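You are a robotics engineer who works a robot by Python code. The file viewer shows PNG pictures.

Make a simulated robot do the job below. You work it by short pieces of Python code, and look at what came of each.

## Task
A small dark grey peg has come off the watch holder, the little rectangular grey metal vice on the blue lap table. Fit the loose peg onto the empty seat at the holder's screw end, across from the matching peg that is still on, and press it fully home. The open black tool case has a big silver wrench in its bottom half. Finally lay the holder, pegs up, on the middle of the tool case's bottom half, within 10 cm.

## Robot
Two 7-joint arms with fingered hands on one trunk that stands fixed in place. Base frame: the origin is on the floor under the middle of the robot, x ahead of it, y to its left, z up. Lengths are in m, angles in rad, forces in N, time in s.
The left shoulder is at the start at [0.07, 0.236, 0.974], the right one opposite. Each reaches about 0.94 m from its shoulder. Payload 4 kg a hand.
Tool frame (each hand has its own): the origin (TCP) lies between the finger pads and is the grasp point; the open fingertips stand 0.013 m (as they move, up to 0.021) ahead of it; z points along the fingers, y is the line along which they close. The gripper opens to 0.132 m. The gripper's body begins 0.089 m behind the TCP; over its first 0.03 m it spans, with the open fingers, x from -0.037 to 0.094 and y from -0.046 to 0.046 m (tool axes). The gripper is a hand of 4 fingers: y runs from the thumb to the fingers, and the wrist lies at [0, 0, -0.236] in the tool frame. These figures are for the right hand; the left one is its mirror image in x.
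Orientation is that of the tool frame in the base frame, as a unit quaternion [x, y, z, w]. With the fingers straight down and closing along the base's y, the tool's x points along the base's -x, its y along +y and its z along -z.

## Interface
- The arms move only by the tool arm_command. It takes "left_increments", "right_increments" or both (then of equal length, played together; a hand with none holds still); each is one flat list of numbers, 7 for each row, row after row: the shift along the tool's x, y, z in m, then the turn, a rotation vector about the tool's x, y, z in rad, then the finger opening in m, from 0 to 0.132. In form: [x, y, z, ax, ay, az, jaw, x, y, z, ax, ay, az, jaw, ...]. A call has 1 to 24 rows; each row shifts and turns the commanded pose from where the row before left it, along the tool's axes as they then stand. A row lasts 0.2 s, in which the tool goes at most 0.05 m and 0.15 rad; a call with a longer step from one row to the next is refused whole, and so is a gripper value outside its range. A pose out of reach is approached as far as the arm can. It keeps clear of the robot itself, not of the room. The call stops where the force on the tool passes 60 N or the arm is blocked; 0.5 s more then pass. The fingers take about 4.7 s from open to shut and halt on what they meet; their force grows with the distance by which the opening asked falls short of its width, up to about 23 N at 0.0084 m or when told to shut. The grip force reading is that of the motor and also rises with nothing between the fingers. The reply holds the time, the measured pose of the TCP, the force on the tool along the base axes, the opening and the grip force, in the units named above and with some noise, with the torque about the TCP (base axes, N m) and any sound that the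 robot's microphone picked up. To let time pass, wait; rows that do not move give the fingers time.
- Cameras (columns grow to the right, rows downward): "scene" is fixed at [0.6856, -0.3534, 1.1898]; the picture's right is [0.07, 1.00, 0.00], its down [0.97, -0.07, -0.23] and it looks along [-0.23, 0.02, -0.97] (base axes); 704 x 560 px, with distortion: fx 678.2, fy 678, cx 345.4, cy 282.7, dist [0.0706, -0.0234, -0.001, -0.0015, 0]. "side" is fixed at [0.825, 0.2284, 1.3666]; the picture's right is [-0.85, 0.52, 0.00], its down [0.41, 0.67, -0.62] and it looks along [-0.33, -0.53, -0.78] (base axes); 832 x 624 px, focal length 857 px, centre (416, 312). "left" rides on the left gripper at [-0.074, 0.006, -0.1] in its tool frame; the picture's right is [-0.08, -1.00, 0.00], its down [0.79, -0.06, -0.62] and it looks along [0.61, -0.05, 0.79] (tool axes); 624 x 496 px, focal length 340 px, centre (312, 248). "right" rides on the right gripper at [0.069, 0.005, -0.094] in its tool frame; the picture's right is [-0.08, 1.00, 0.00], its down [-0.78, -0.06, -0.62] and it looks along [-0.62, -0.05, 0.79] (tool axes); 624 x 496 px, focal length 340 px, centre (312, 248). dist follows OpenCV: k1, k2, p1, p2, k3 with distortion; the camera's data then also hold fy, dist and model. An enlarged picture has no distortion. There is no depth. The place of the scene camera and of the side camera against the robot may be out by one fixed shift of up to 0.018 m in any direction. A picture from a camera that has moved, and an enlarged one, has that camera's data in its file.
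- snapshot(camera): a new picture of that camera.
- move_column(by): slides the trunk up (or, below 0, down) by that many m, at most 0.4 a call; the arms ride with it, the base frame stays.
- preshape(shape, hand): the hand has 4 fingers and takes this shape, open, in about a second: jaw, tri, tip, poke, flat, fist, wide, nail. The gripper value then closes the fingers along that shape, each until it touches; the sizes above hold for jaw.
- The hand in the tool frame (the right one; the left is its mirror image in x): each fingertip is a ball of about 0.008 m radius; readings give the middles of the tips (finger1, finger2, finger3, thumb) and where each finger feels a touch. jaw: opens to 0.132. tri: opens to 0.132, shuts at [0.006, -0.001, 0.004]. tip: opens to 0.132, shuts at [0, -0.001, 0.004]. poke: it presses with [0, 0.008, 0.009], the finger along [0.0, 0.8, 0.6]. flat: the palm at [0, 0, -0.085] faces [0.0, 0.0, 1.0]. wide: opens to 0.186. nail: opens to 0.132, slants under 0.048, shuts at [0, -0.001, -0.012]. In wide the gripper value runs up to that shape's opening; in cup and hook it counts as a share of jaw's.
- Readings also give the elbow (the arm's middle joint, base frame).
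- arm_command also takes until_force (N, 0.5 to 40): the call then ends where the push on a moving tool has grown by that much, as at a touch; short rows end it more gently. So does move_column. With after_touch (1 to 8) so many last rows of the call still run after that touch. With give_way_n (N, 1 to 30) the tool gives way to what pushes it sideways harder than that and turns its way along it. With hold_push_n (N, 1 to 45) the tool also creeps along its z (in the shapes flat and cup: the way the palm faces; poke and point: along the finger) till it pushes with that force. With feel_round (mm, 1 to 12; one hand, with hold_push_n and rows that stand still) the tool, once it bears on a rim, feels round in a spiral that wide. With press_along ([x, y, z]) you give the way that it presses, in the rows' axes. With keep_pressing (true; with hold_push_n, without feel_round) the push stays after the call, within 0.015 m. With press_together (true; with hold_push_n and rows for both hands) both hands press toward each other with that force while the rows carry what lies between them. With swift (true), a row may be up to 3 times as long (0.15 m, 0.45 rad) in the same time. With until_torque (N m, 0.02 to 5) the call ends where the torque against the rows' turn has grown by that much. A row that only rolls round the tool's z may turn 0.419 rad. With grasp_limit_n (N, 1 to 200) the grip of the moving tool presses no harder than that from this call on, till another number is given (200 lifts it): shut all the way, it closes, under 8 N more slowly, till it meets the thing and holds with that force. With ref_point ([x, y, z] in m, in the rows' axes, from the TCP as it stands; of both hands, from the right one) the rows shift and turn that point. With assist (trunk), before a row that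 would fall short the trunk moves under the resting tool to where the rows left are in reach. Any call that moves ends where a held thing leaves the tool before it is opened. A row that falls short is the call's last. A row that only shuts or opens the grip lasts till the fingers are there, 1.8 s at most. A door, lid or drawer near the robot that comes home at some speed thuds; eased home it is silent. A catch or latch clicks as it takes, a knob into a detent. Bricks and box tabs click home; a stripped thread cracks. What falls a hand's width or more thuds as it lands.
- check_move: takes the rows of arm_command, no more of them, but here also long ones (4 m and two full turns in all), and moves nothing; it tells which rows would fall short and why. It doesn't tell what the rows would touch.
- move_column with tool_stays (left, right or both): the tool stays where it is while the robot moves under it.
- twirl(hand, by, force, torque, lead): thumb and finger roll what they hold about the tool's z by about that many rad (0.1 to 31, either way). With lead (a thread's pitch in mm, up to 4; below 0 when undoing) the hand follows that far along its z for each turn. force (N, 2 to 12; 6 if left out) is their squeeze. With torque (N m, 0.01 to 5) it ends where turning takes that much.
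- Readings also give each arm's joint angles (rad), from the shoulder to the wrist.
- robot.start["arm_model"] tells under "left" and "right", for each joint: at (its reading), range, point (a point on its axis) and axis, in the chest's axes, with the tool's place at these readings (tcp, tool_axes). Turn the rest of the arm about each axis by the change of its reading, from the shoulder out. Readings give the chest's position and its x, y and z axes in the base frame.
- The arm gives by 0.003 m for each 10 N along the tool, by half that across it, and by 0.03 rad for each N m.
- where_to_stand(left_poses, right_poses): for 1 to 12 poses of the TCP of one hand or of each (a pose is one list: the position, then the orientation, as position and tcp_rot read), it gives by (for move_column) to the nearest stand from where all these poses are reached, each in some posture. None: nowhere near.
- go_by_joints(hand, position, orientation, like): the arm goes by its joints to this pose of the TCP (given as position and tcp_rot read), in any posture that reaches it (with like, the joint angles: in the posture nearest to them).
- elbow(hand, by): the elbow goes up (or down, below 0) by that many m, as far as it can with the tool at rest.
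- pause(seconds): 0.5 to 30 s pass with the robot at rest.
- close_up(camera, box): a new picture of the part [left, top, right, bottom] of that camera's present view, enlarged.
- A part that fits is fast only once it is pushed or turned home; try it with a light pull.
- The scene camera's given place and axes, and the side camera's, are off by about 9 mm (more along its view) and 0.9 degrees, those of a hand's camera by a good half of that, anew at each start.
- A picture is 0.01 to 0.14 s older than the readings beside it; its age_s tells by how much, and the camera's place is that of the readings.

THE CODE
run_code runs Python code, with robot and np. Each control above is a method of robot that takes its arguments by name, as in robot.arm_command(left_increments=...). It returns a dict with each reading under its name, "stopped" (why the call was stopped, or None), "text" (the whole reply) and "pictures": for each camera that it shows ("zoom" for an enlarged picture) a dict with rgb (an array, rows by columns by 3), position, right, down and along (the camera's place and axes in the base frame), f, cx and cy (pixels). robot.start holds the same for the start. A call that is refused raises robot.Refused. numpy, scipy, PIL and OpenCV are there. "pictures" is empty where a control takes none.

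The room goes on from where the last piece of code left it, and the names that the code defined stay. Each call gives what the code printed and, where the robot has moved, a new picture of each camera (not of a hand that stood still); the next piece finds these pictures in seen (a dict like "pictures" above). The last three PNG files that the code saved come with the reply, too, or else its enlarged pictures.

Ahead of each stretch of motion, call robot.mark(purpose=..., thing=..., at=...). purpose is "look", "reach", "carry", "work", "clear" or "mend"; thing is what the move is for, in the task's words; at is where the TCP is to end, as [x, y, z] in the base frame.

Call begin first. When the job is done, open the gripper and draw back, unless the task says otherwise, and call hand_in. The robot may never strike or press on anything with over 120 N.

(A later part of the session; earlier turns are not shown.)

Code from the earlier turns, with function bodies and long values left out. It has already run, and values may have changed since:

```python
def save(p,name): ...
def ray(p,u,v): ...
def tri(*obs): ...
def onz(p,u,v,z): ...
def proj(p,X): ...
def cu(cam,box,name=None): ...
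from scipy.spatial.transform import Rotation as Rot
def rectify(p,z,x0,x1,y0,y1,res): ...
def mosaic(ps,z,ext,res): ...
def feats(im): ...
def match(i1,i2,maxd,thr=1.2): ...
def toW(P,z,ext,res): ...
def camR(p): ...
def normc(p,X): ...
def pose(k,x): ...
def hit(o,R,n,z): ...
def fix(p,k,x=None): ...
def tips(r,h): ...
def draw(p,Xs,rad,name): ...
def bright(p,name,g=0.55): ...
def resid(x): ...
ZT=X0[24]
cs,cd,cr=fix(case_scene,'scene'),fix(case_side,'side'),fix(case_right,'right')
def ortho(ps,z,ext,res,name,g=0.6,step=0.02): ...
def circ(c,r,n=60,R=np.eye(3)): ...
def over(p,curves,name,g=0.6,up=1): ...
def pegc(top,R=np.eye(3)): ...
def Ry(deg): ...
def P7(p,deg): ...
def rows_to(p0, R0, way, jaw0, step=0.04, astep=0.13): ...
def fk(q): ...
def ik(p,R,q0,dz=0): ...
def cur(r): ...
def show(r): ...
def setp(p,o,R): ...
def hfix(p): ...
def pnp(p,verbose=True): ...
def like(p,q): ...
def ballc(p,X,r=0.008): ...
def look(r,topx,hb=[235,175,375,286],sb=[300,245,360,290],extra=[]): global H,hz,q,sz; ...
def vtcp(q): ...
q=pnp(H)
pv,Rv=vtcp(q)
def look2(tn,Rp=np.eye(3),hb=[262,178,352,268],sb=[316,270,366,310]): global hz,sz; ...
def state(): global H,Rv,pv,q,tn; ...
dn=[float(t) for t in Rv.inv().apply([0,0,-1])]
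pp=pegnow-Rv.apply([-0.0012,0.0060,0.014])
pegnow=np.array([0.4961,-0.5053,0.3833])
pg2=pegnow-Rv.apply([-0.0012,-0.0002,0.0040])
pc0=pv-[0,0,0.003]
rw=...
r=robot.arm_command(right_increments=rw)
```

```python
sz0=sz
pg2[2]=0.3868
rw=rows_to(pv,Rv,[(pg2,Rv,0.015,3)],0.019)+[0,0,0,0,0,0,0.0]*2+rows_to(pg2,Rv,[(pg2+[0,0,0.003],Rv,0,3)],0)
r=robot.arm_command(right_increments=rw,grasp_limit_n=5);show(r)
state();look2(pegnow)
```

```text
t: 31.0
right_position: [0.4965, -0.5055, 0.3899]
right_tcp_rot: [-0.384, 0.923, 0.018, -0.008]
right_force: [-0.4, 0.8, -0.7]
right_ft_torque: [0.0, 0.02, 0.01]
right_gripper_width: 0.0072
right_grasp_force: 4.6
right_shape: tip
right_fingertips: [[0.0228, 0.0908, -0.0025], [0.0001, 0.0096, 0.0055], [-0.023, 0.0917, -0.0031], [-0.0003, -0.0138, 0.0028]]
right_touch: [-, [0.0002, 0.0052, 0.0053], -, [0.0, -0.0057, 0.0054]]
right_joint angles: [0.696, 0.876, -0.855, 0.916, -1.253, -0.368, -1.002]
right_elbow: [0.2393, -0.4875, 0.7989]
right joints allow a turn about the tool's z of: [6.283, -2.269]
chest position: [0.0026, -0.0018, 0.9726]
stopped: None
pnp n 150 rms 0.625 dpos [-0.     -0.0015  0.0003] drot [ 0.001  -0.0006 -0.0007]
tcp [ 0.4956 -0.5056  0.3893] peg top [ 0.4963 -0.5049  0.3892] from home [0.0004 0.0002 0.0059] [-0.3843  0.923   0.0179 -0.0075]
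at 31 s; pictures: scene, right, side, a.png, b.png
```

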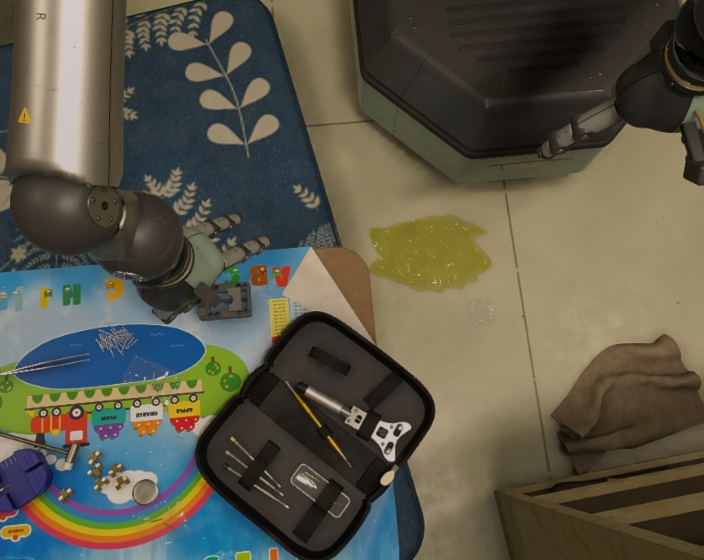

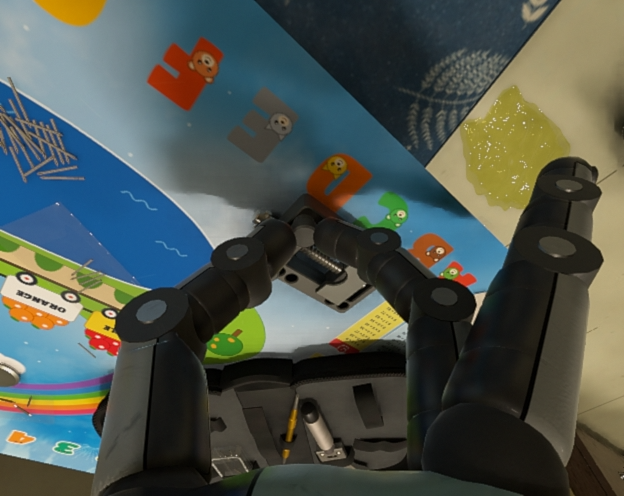

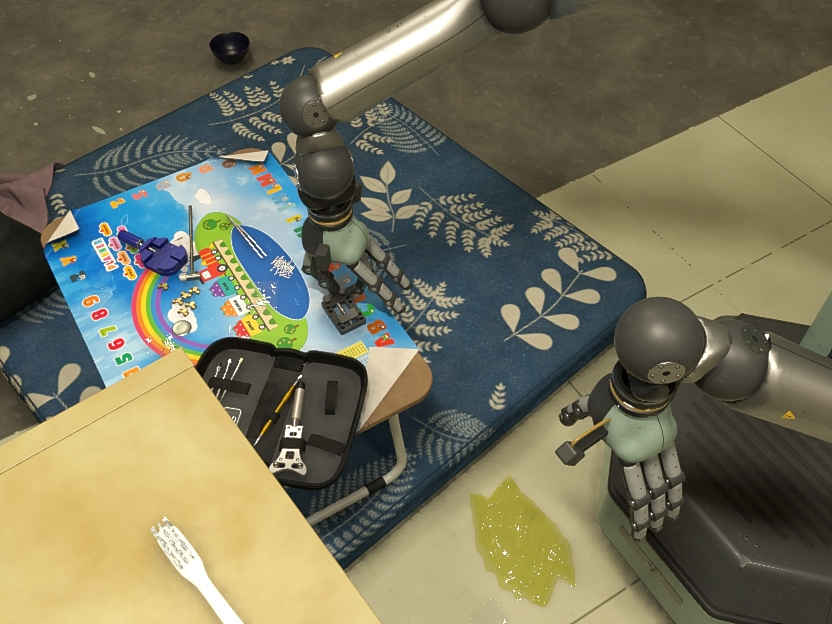

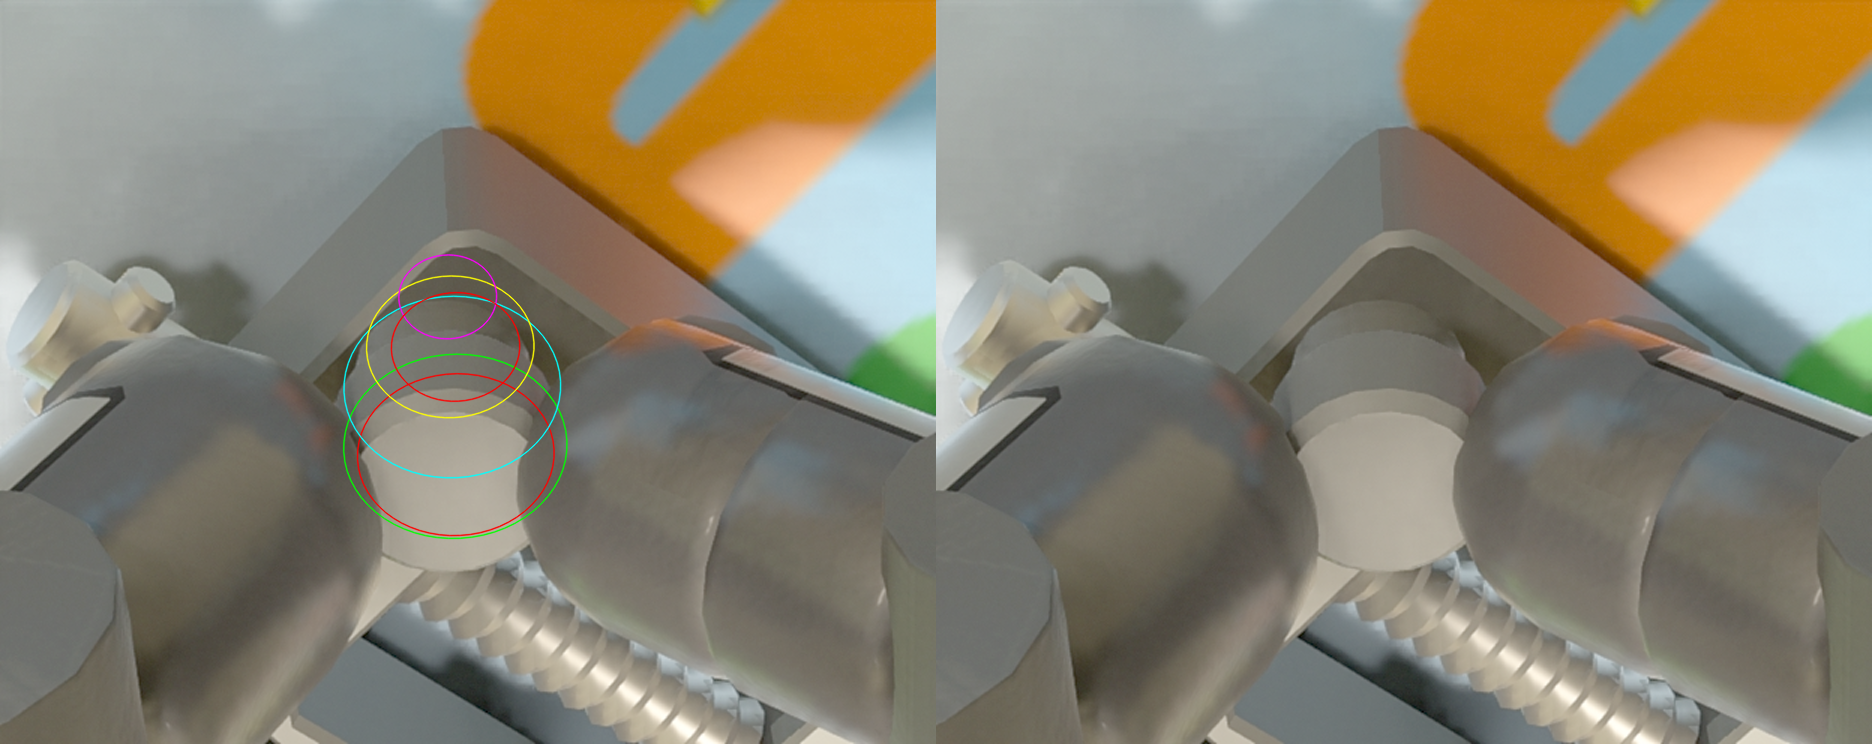

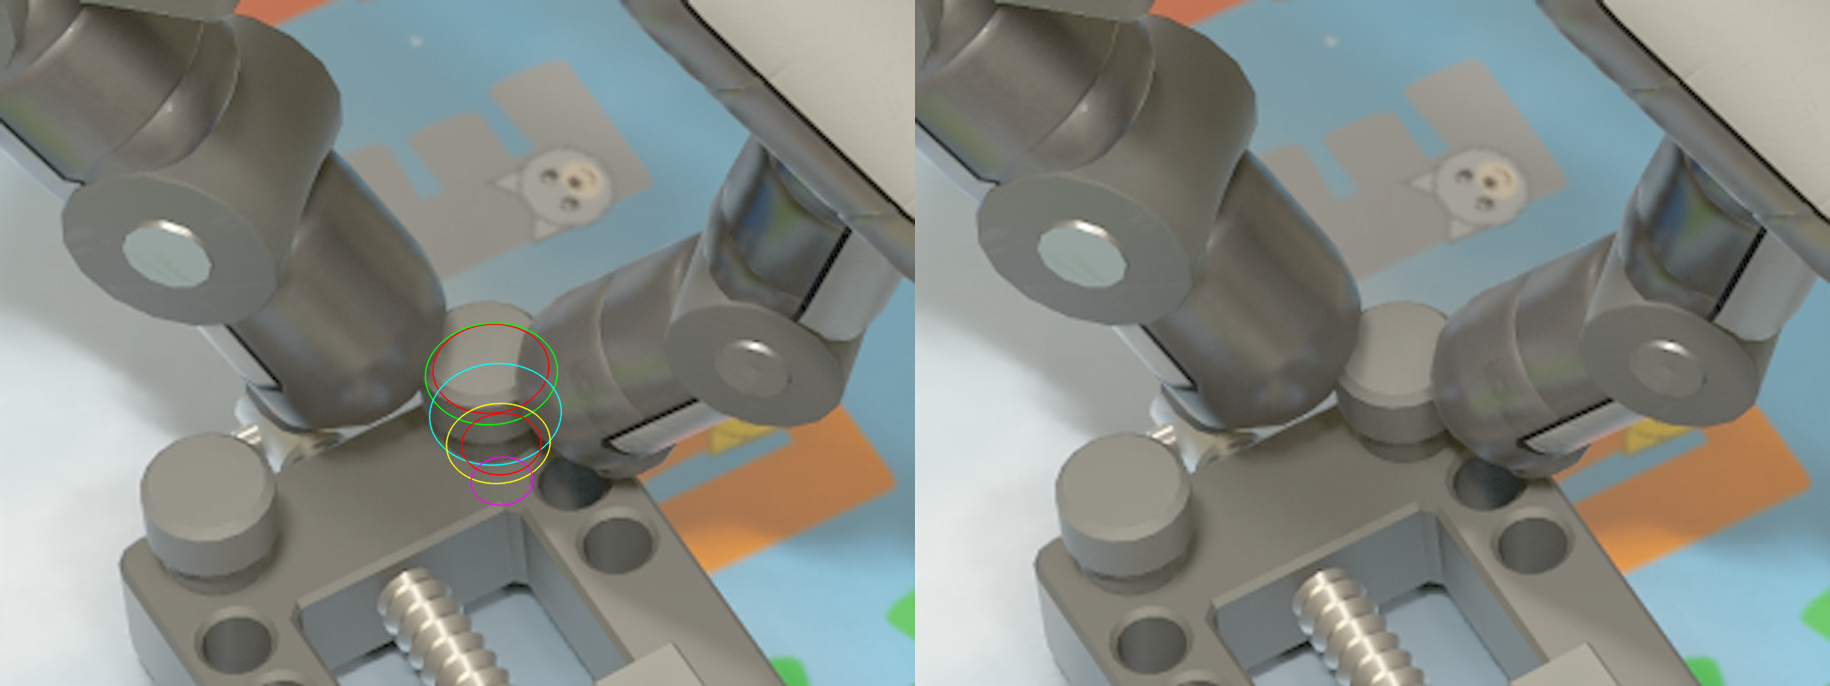

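```python
robot.mark(purpose='clear',thing='peg',at=[float(t) for t in pv-[0,0,0.0025]])
rw=rows_to(pv,Rv,[(pv-[0,0,0.0027],Rv,0,3)],0)+[0,0,0,0,0,0,0.018]
r=robot.arm_command(right_increments=rw);show(r)
state()
k1=like(cu('right',[280,360,420,470]),q);k2=fix(cu('scene',[290,330,380,402]),'scene');k3=fix(cu('side',[285,360,385,435]),'side')
over(k1,[],'a.png',g=0.45,up=2);over(k2,[],'b.png',g=0.45,up=2);over(k3,[],'c.png',g=0.45,up=1.5);
```

```text
t: 33.0
right_position: [0.4967, -0.5058, 0.3879]
right_tcp_rot: [-0.384, 0.923, 0.018, -0.008]
right_force: [-0.2, 0.1, -0.5]
right_ft_torque: [0.01, -0.02, 0.01]
right_gripper_width: 0.0163
right_grasp_force: 0.1
right_shape: tip
right_fingertips: [[0.0231, 0.0986, -0.0091], [0.0003, 0.017, 0.0048], [-0.0236, 0.1022, -0.0113], [-0.0004, -0.019, 0.0042]]
right_joint angles: [0.695, 0.874, -0.857, 0.911, -1.248, -0.367, -1.007]
right_elbow: [0.2393, -0.4875, 0.7989]
right joints allow a turn about the tool's z of: [6.283, -2.269]
chest position: [0.0025, -0.0018, 0.9726]
stopped: None
pnp n 135 rms 0.308 dpos [0.0004 0.0003 0.0006] drot [-0.0006  0.002   0.0009]
tcp [ 0.4952 -0.5055  0.3873] peg top [ 0.4959 -0.5048  0.3873] from home [-0.      0.0003  0.004 ] [-0.3848  0.9228  0.017  -0.0086]
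at 33 s; pictures: scene, right, side, a.png, b.png, c.png
```

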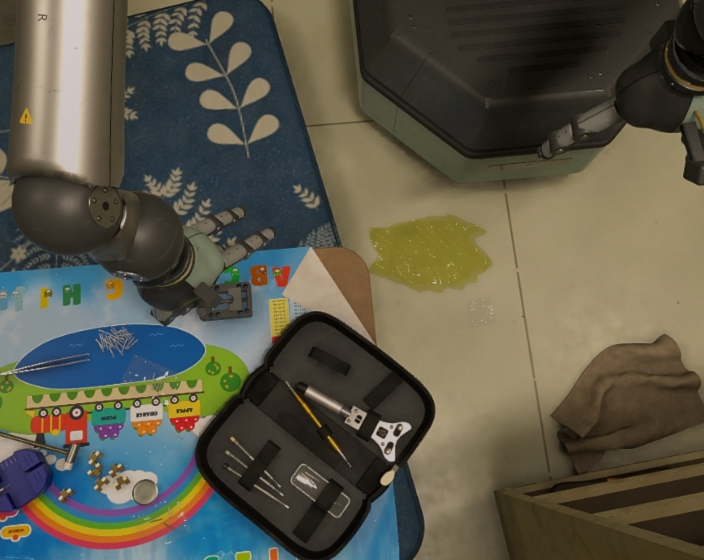

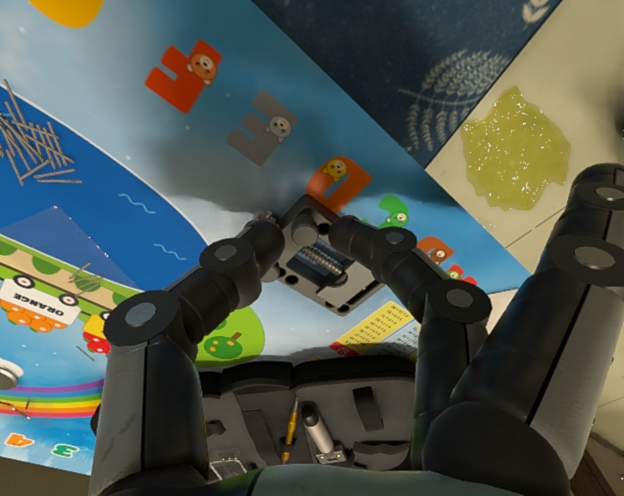

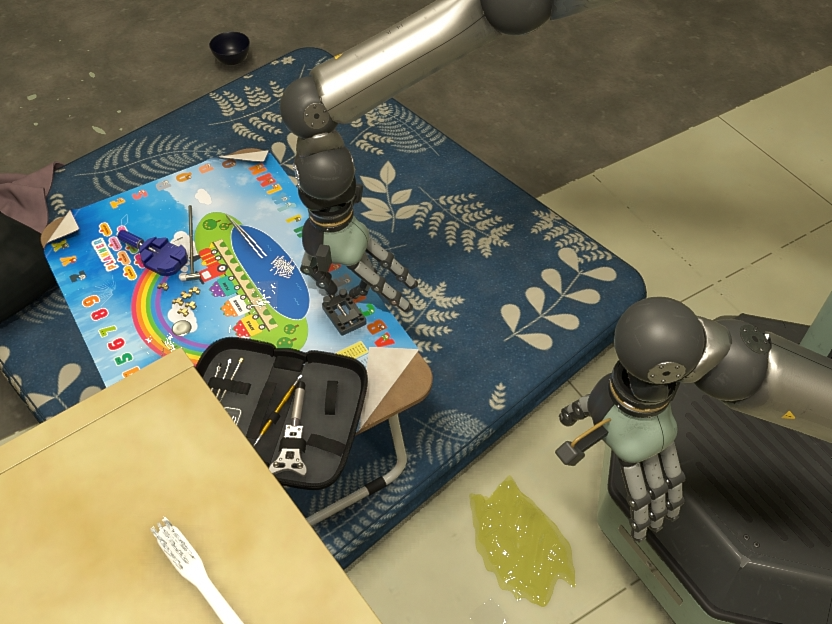

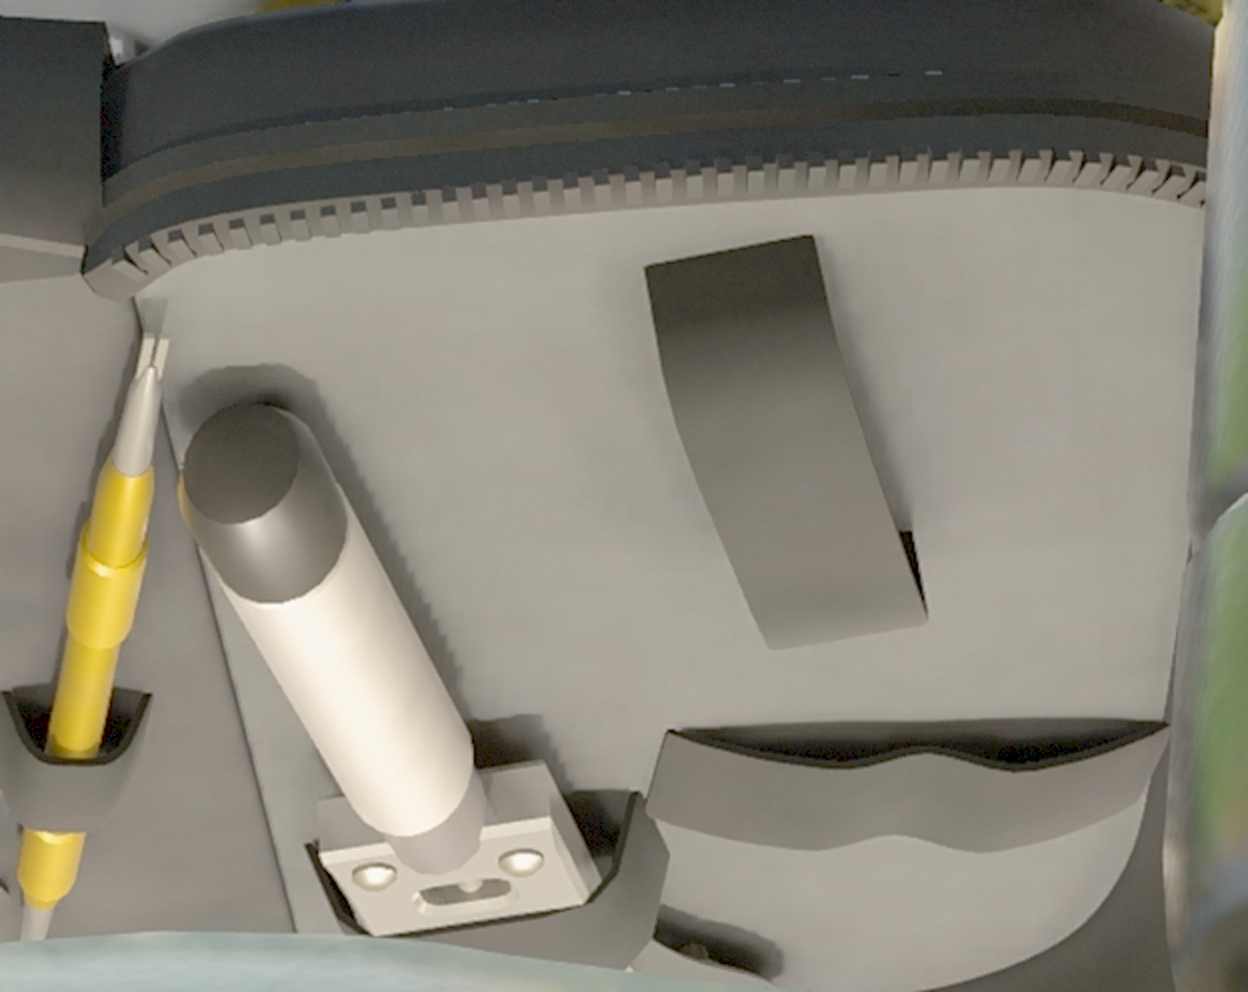

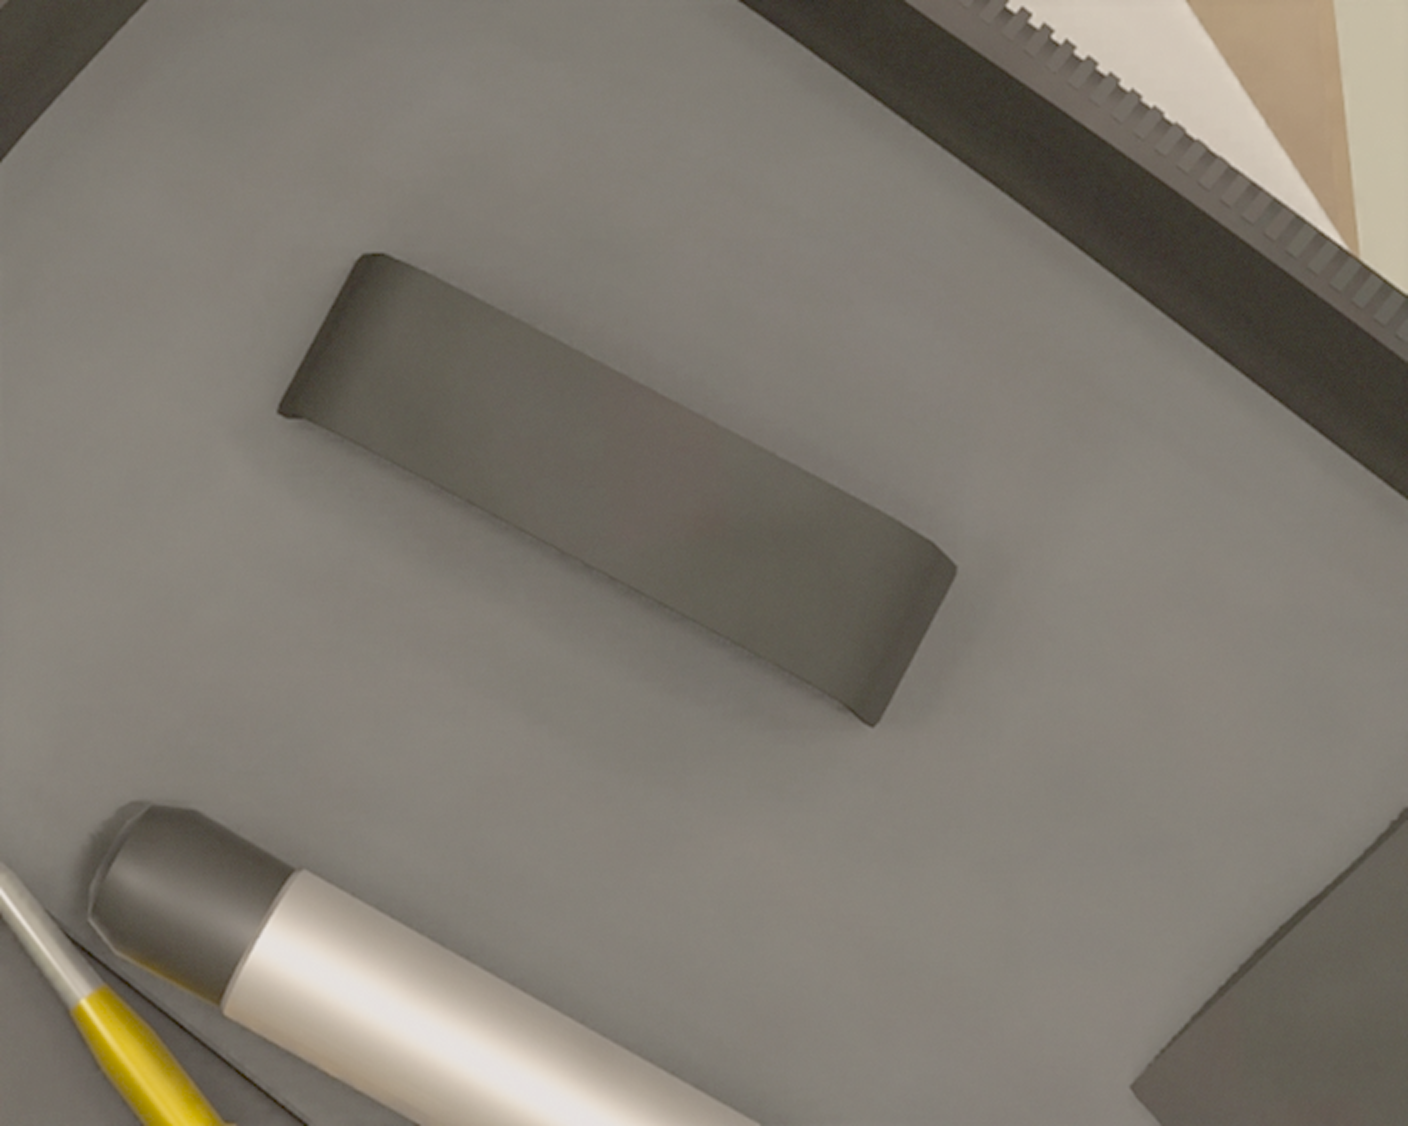

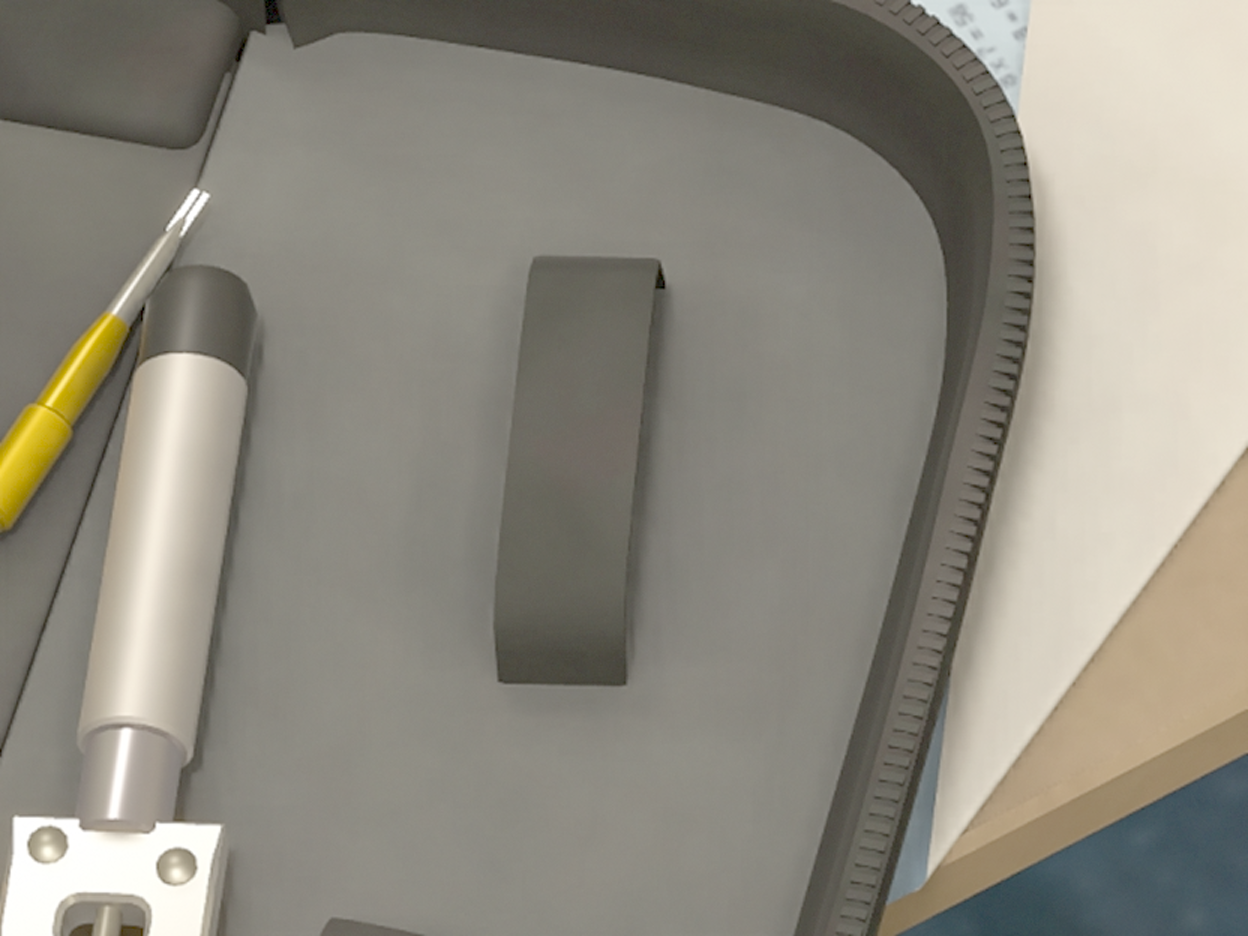

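```python
def plane(p,a,b):
    o,d1=ray(p,*a);_,d2=ray(p,*b);n=np.cross(d1,d2);return o,n/np.linalg.norm(n)
def rayplane(p,uv,pl):
    o,d=ray(p,*uv);return o+d*((pl[0]-o)@pl[1])/(d@pl[1])
h=lambda a,s:(a[0]/s,a[1]/s)
fB=tri((k1,*h((646,267),2)),(k2,*h((278,411),2)))[0];fD=tri((k2,*h((874,726),2)),(k3,*h((499,682),1.5)))[0];fC=tri((k2,*h((957,569),2)),(k3,*h((626,685),1.5)),(k1,*h((912,531),2)))[0];fA=tri((k1,*h((812,236),2)),(k2,*h((361,256),2)))[0]
print('loop feet',fA,fB,fC,fD)
def vplane(A,B):
    n=np.cross(B-A,[0,0,1.]);return A,n/np.linalg.norm(n)
for uv in [(664,372),(680,435),(722,540),(764,640)]: print('edge BD',rayplane(k1,h(uv,2),vplane(fB,fD)))
for uv in [(186,170),(200,189),(250,205),(306,219),(325,210)]: print('edge BD (start cam)',rayplane(cr,uv,vplane(fB,fD)))
print('handle end',tri((k1,*h((242,462),2)),(k2,*h((112,860),2))))
print('handle ring',tri((k2,*h((262,938),2)),(k3,*h((192,390),1.5)),(k1,*h((271,528),2))))
pl=plane(k2,h((930,0),2),h((1408,345),2))
for uv in [(400,158),(480,198),(330,127)]: print('rim',rayplane(cr,uv,pl))
for uv in [(740,0),(1408,497)]: print('wall foot',onz(k2,*h(uv,2),0.3668))
sA,sB=tri((k1,*h((670,731),2)),(cs,386,324))[0],tri((k1,*h((1165,724),2)),(cs,487,226))[0]
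print('strap',sA,sB,[rayplane(k1,h(uv,2),vplane(sA,sB)) for uv in [(850,768),(930,755),(1020,770)]])
```

```text
loop feet [ 0.5743 -0.3767  0.3669] [ 0.5857 -0.384   0.3667] [ 0.6025 -0.3329  0.3665] [ 0.614  -0.3404  0.3666]
edge BD [ 0.5873 -0.3816  0.3741]
edge BD [ 0.5895 -0.3782  0.3772]
edge BD [ 0.5988 -0.3638  0.3776]
edge BD [ 0.6093 -0.3477  0.3774]
edge BD (start cam) [ 0.5864 -0.383   0.3729]
edge BD (start cam) [ 0.5889 -0.3791  0.378 ]
edge BD (start cam) [ 0.5989 -0.3637  0.3782]
edge BD (start cam) [ 0.6106 -0.3457  0.3771]
edge BD (start cam) [ 0.6151 -0.3387  0.3718]
handle end (array([ 0.6193, -0.3988,  0.3732]), [0.00039488442121538676, 0.0003948844212153677])
handle ring (array([ 0.6267, -0.3881,  0.3723]), [0.00028294828819332737, 0.00042386018489528834, 0.0004971568785649345])
rim [ 0.5706 -0.3202  0.3817]
rim [ 0.5934 -0.2943  0.3824]
rim [ 0.5517 -0.3418  0.3824]
wall foot [ 0.557  -0.3458  0.3668]
wall foot [ 0.6003 -0.2978  0.3668]
strap [ 0.6431 -0.3231  0.3668] [ 0.6125 -0.2846  0.3673] [array([ 0.6324, -0.3096,  0.3706]), array([ 0.6273, -0.3033,  0.3696]), array([ 0.622 , -0.2966,  0.3712])]
at 33 s; pictures: none, as the robot has not moved
```

```python
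hc=np.array([0.5098,-0.4793,ZT])
RH=Ry(90)*Rot.from_rotvec([-np.radians(1.5),0,0])
ph_=hc+[0,0,0.0148]-RH.apply([-0.001,-0.0004,0]);print(ph_)
robot.mark(purpose='reach',thing='watch holder',at=[float(t) for t in ph_])
def slerp(A,B,s): return A*Rot.from_rotvec((A.inv()*B).as_rotvec()*s)
Rm=slerp(Rv,RH,0.35);pm=np.array([pv[0]+0.004,pv[1]+0.008,0.415])
rw=rows_to(pv,Rv,[(pv+[0,0,0.005],Rv,0.021,1),(pv+[0,0,0.015],Rv,0.024,1),(pm,Rm,0.04,3)],0.018)
r=robot.arm_command(right_increments=rw);print(r['stopped'],r['right_position'])
r=robot.preshape(shape='jaw',hand='right');show(r)
hov2=np.array([ph_[0],ph_[1],0.392])
n=13;way=[]
for i in range(1,n+1):
    t=i/n;s=min(1,t/0.75);s=s*s*(3-2*s);u=max(0,(t-0.35)/0.65);u=u*u*(3-2*u)
    p=pm+(hov2-pm)*s;p[2]=pm[2]+(hov2[2]-pm[2])*u
    way.append((p,slerp(Rm,RH,s),0.132+(0.058-0.132)*t,1))
r=robot.arm_command(right_increments=rows_to(pm,Rm,way,0.132));show(r)
state()
def holder_curves(c,yaw,R=None):
    R=Rot.from_euler('z',yaw,degrees=True) if R is None else R
    out=[]
    for z in (0,0.0118):
        out.append(np.array(c)+R.apply([[-.02075,-.0315,z],[.02075,-.0315,z],[.02075,.0315,z],[-.02075,.0315,z],[-.02075,-.0315,z]]))
    for x in (-0.0135,0.0135): out.append(circ(np.array(c)+R.apply([x,-0.0262,0.022]),0.005,R=R.as_matrix()))
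    return out
hz=like(cu('right',[180,130,440,337]),q);sz=fix(cu('side',[295,265,395,340]),'side')
over(hz,holder_curves(hc,0),'a.png',up=2);over(sz,holder_curves(hc,0),'b.png',up=1.5);
```

```text
[ 0.5094 -0.4803  0.3761]
None [0.4996, -0.4982, 0.4158]
t: 35.4
right_position: [0.4997, -0.4981, 0.4159]
right_tcp_rot: [-0.507, 0.862, 0.015, -0.009]
right_force: [0.0, 0.0, -0.1]
right_ft_torque: [0.02, -0.02, 0.01]
right_gripper_width: 0.1315
right_grasp_force: 0.1
right_shape: jaw
right_fingertips: [[0.0229, 0.0764, 0.0046], [0.0, 0.0705, 0.0062], [-0.023, 0.0752, 0.0048], [-0.0002, -0.0733, 0.0051]]
right_joint angles: [0.733, 0.916, -0.894, 1.016, -1.306, -0.36, -1.18]
right_elbow: [0.24, -0.4957, 0.8172]
chest position: [0.0025, -0.0018, 0.9726]
stopped: None
t: 39.3
right_position: [0.5115, -0.4801, 0.392]
right_tcp_rot: [-0.706, 0.708, 0.009, -0.009]
right_force: [-0.6, 0.7, 0.2]
right_ft_torque: [0.01, 0.02, -0.01]
right_gripper_width: 0.057
right_grasp_force: 0.2
right_shape: jaw
right_fingertips: [[0.0228, 0.0367, 0.0059], [-0.0009, 0.0355, 0.0055], [-0.0234, 0.036, 0.0048], [-0.0008, -0.0392, 0.0039]]
right_joint angles: [0.778, 0.867, -1.021, 0.974, -1.227, -0.335, -1.656]
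right_elbow: [0.2511, -0.4835, 0.8095]
right joints allow a turn about the tool's z of: [6.283, -1.571]
chest position: [0.0026, -0.0017, 0.9726]
stopped: None
pnp n 162 rms 0.258 dpos [-0.0007  0.0002 -0.0004] drot [0.0006 0.0002 0.0006]
tcp [ 0.5105 -0.4804  0.3921] peg top [ 0.5106 -0.4794  0.3921] from home [0.0147 0.0257 0.0088] [-0.7058  0.7083  0.0096 -0.0065]
at 39 s; pictures: scene, right, side, a.png, b.png
```

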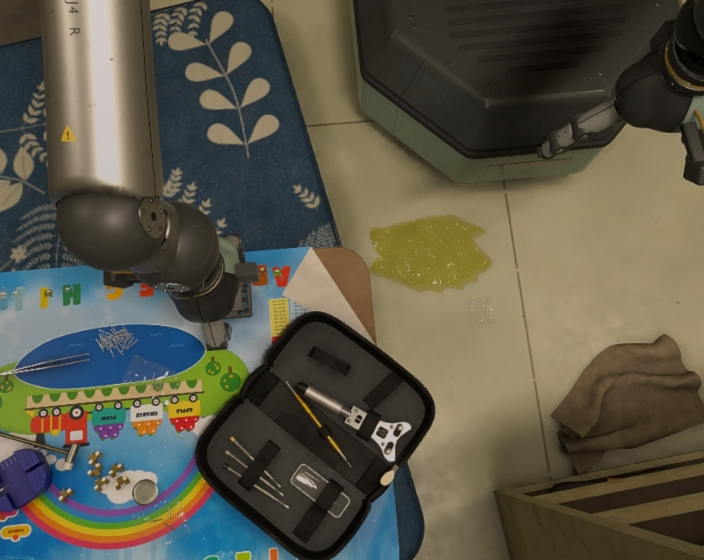

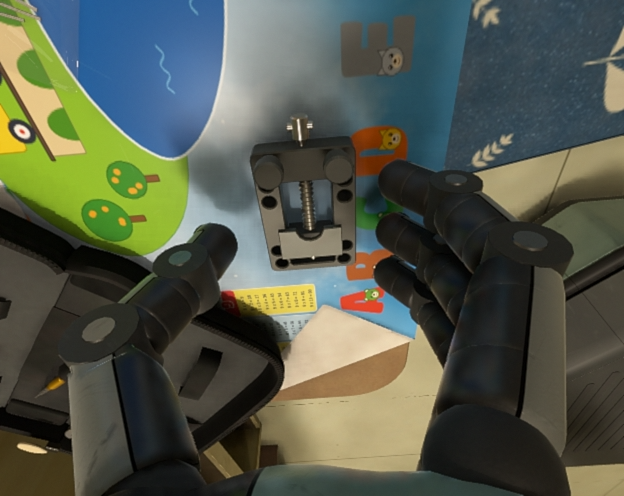

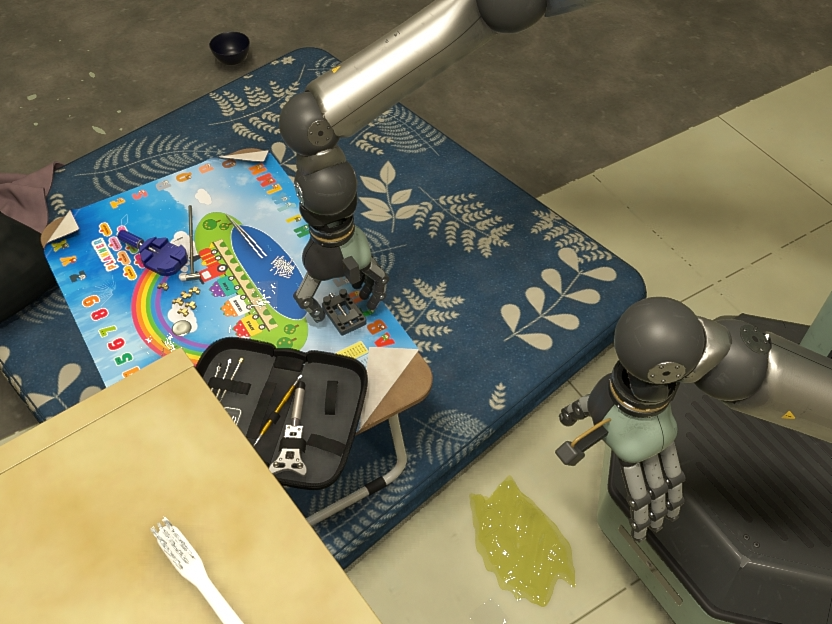

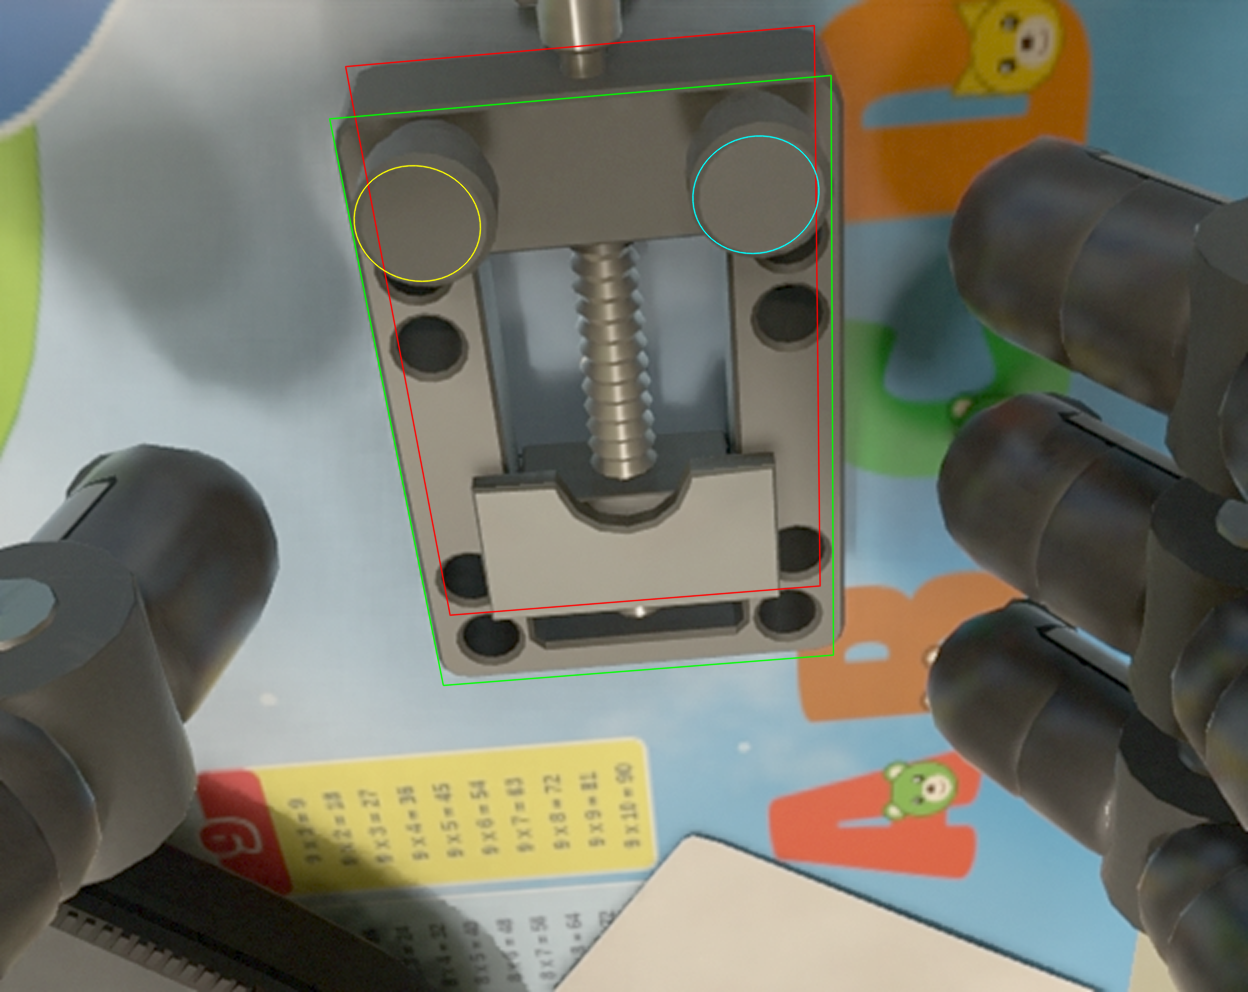

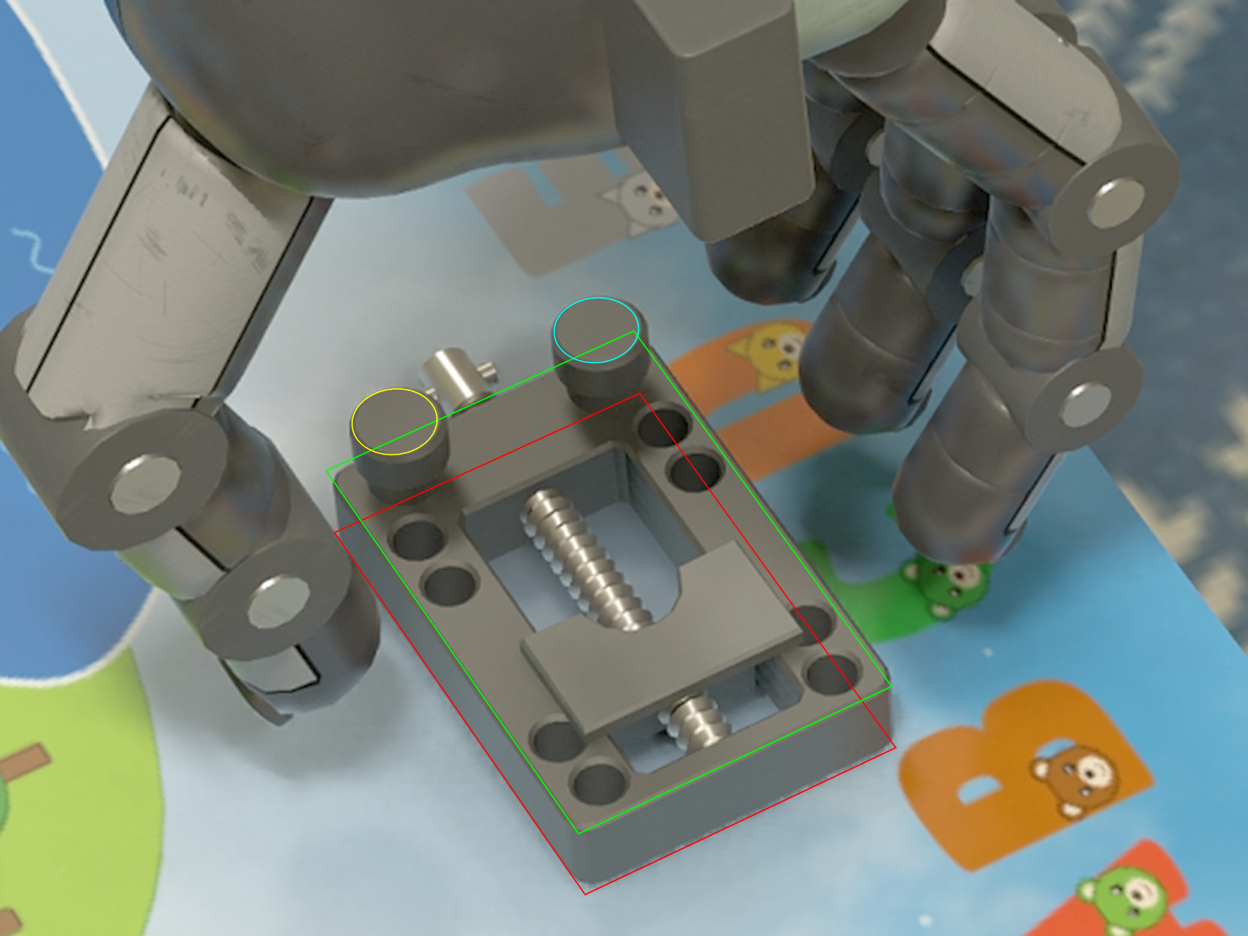

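```python
hc=np.array([0.5091,-0.4797,ZT])
ph_=hc+[0,0,0.0137]-RH.apply([-0.001,-0.0008,0]);print(ph_)
rw=rows_to(pv,Rv,[(ph_+[0,0,0.005],Rv,0.053,3),(ph_,Rv,0.049,3)],0.058)
r=robot.arm_command(right_increments=rw,until_force=2.5);show(r)
state()
if pv[2]<0.3762:
    r=robot.arm_command(right_increments=[0,0,0,0,0,0,0.0]*2,grasp_limit_n=12);show(r)
    state()
hz=like(cu('right',[180,130,440,337]),q);sz=fix(cu('side',[295,265,395,340]),'side')
over(hz,holder_curves(hc,0),'a.png',up=2);over(sz,holder_curves(hc,0),'b.png',up=1.5);
```

```text
[ 0.5083 -0.4807  0.3751]
t: 41.0
right_position: [0.5094, -0.4816, 0.3753]
right_tcp_rot: [-0.705, 0.709, 0.009, -0.009]
right_force: [-0.1, 0.2, 0.4]
right_ft_torque: [-0.01, 0.03, 0.0]
right_gripper_width: 0.0498
right_grasp_force: 0.0
right_shape: jaw
right_fingertips: [[0.0234, 0.0332, 0.0048], [-0.0002, 0.0333, 0.0065], [-0.0235, 0.0331, 0.0044], [0.0, -0.0335, 0.003]]
right_joint angles: [0.764, 0.843, -1.035, 0.923, -1.185, -0.325, -1.689]
right_elbow: [0.2534, -0.4767, 0.8039]
right joints allow a turn about the tool's z of: [6.283, -1.92]
chest position: [0.0026, -0.0017, 0.9726]
stopped: None
pnp n 148 rms 0.233 dpos [-0.0009 -0.0003  0.0007] drot [-0.0014  0.0017  0.0005]
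tcp [ 0.5083 -0.4809  0.3745] peg top [ 0.5083 -0.4799  0.3744] from home [ 0.0124  0.0252 -0.0089] [-0.7059  0.7082  0.01   -0.0072]
t: 42.5
right_position: [0.5093, -0.4816, 0.3752]
right_tcp_rot: [-0.706, 0.708, 0.009, -0.009]
right_force: [0.8, -0.3, 0.1]
right_mean force: [-0.03, -0.12, 0.52]
right_ft_torque: [0.02, -0.01, -0.02]
right_gripper_width: 0.0387
right_grasp_force: 11.7
right_shape: jaw
right_fingertips: [[0.0232, 0.0256, 0.0047], [-0.0002, 0.027, 0.0043], [-0.0239, 0.0275, 0.0046], [-0.0003, -0.0292, 0.0027]]
right_touch: [[0.0226, 0.0198, 0.0046], [-0.0001, 0.0209, 0.005], [-0.0227, 0.0212, 0.0047], [-0.0006, -0.023, 0.0042]]
right_joint angles: [0.764, 0.843, -1.035, 0.923, -1.185, -0.325, -1.689]
right_elbow: [0.2534, -0.4767, 0.8039]
right joints allow a turn about the tool's z of: [6.283, -1.92]
chest position: [0.0026, -0.0017, 0.9726]
stopped: None
pnp n 135 rms 0.231 dpos [-0.0012 -0.0006  0.0006] drot [-0.0008  0.001  -0.0001]
tcp [ 0.508  -0.4811  0.3742] peg top [ 0.508  -0.4801  0.3741] from home [ 0.0121  0.025  -0.0092] [-0.7058  0.7083  0.0099 -0.0067]
at 43 s; pictures: scene, right, side, a.png, b.png
```

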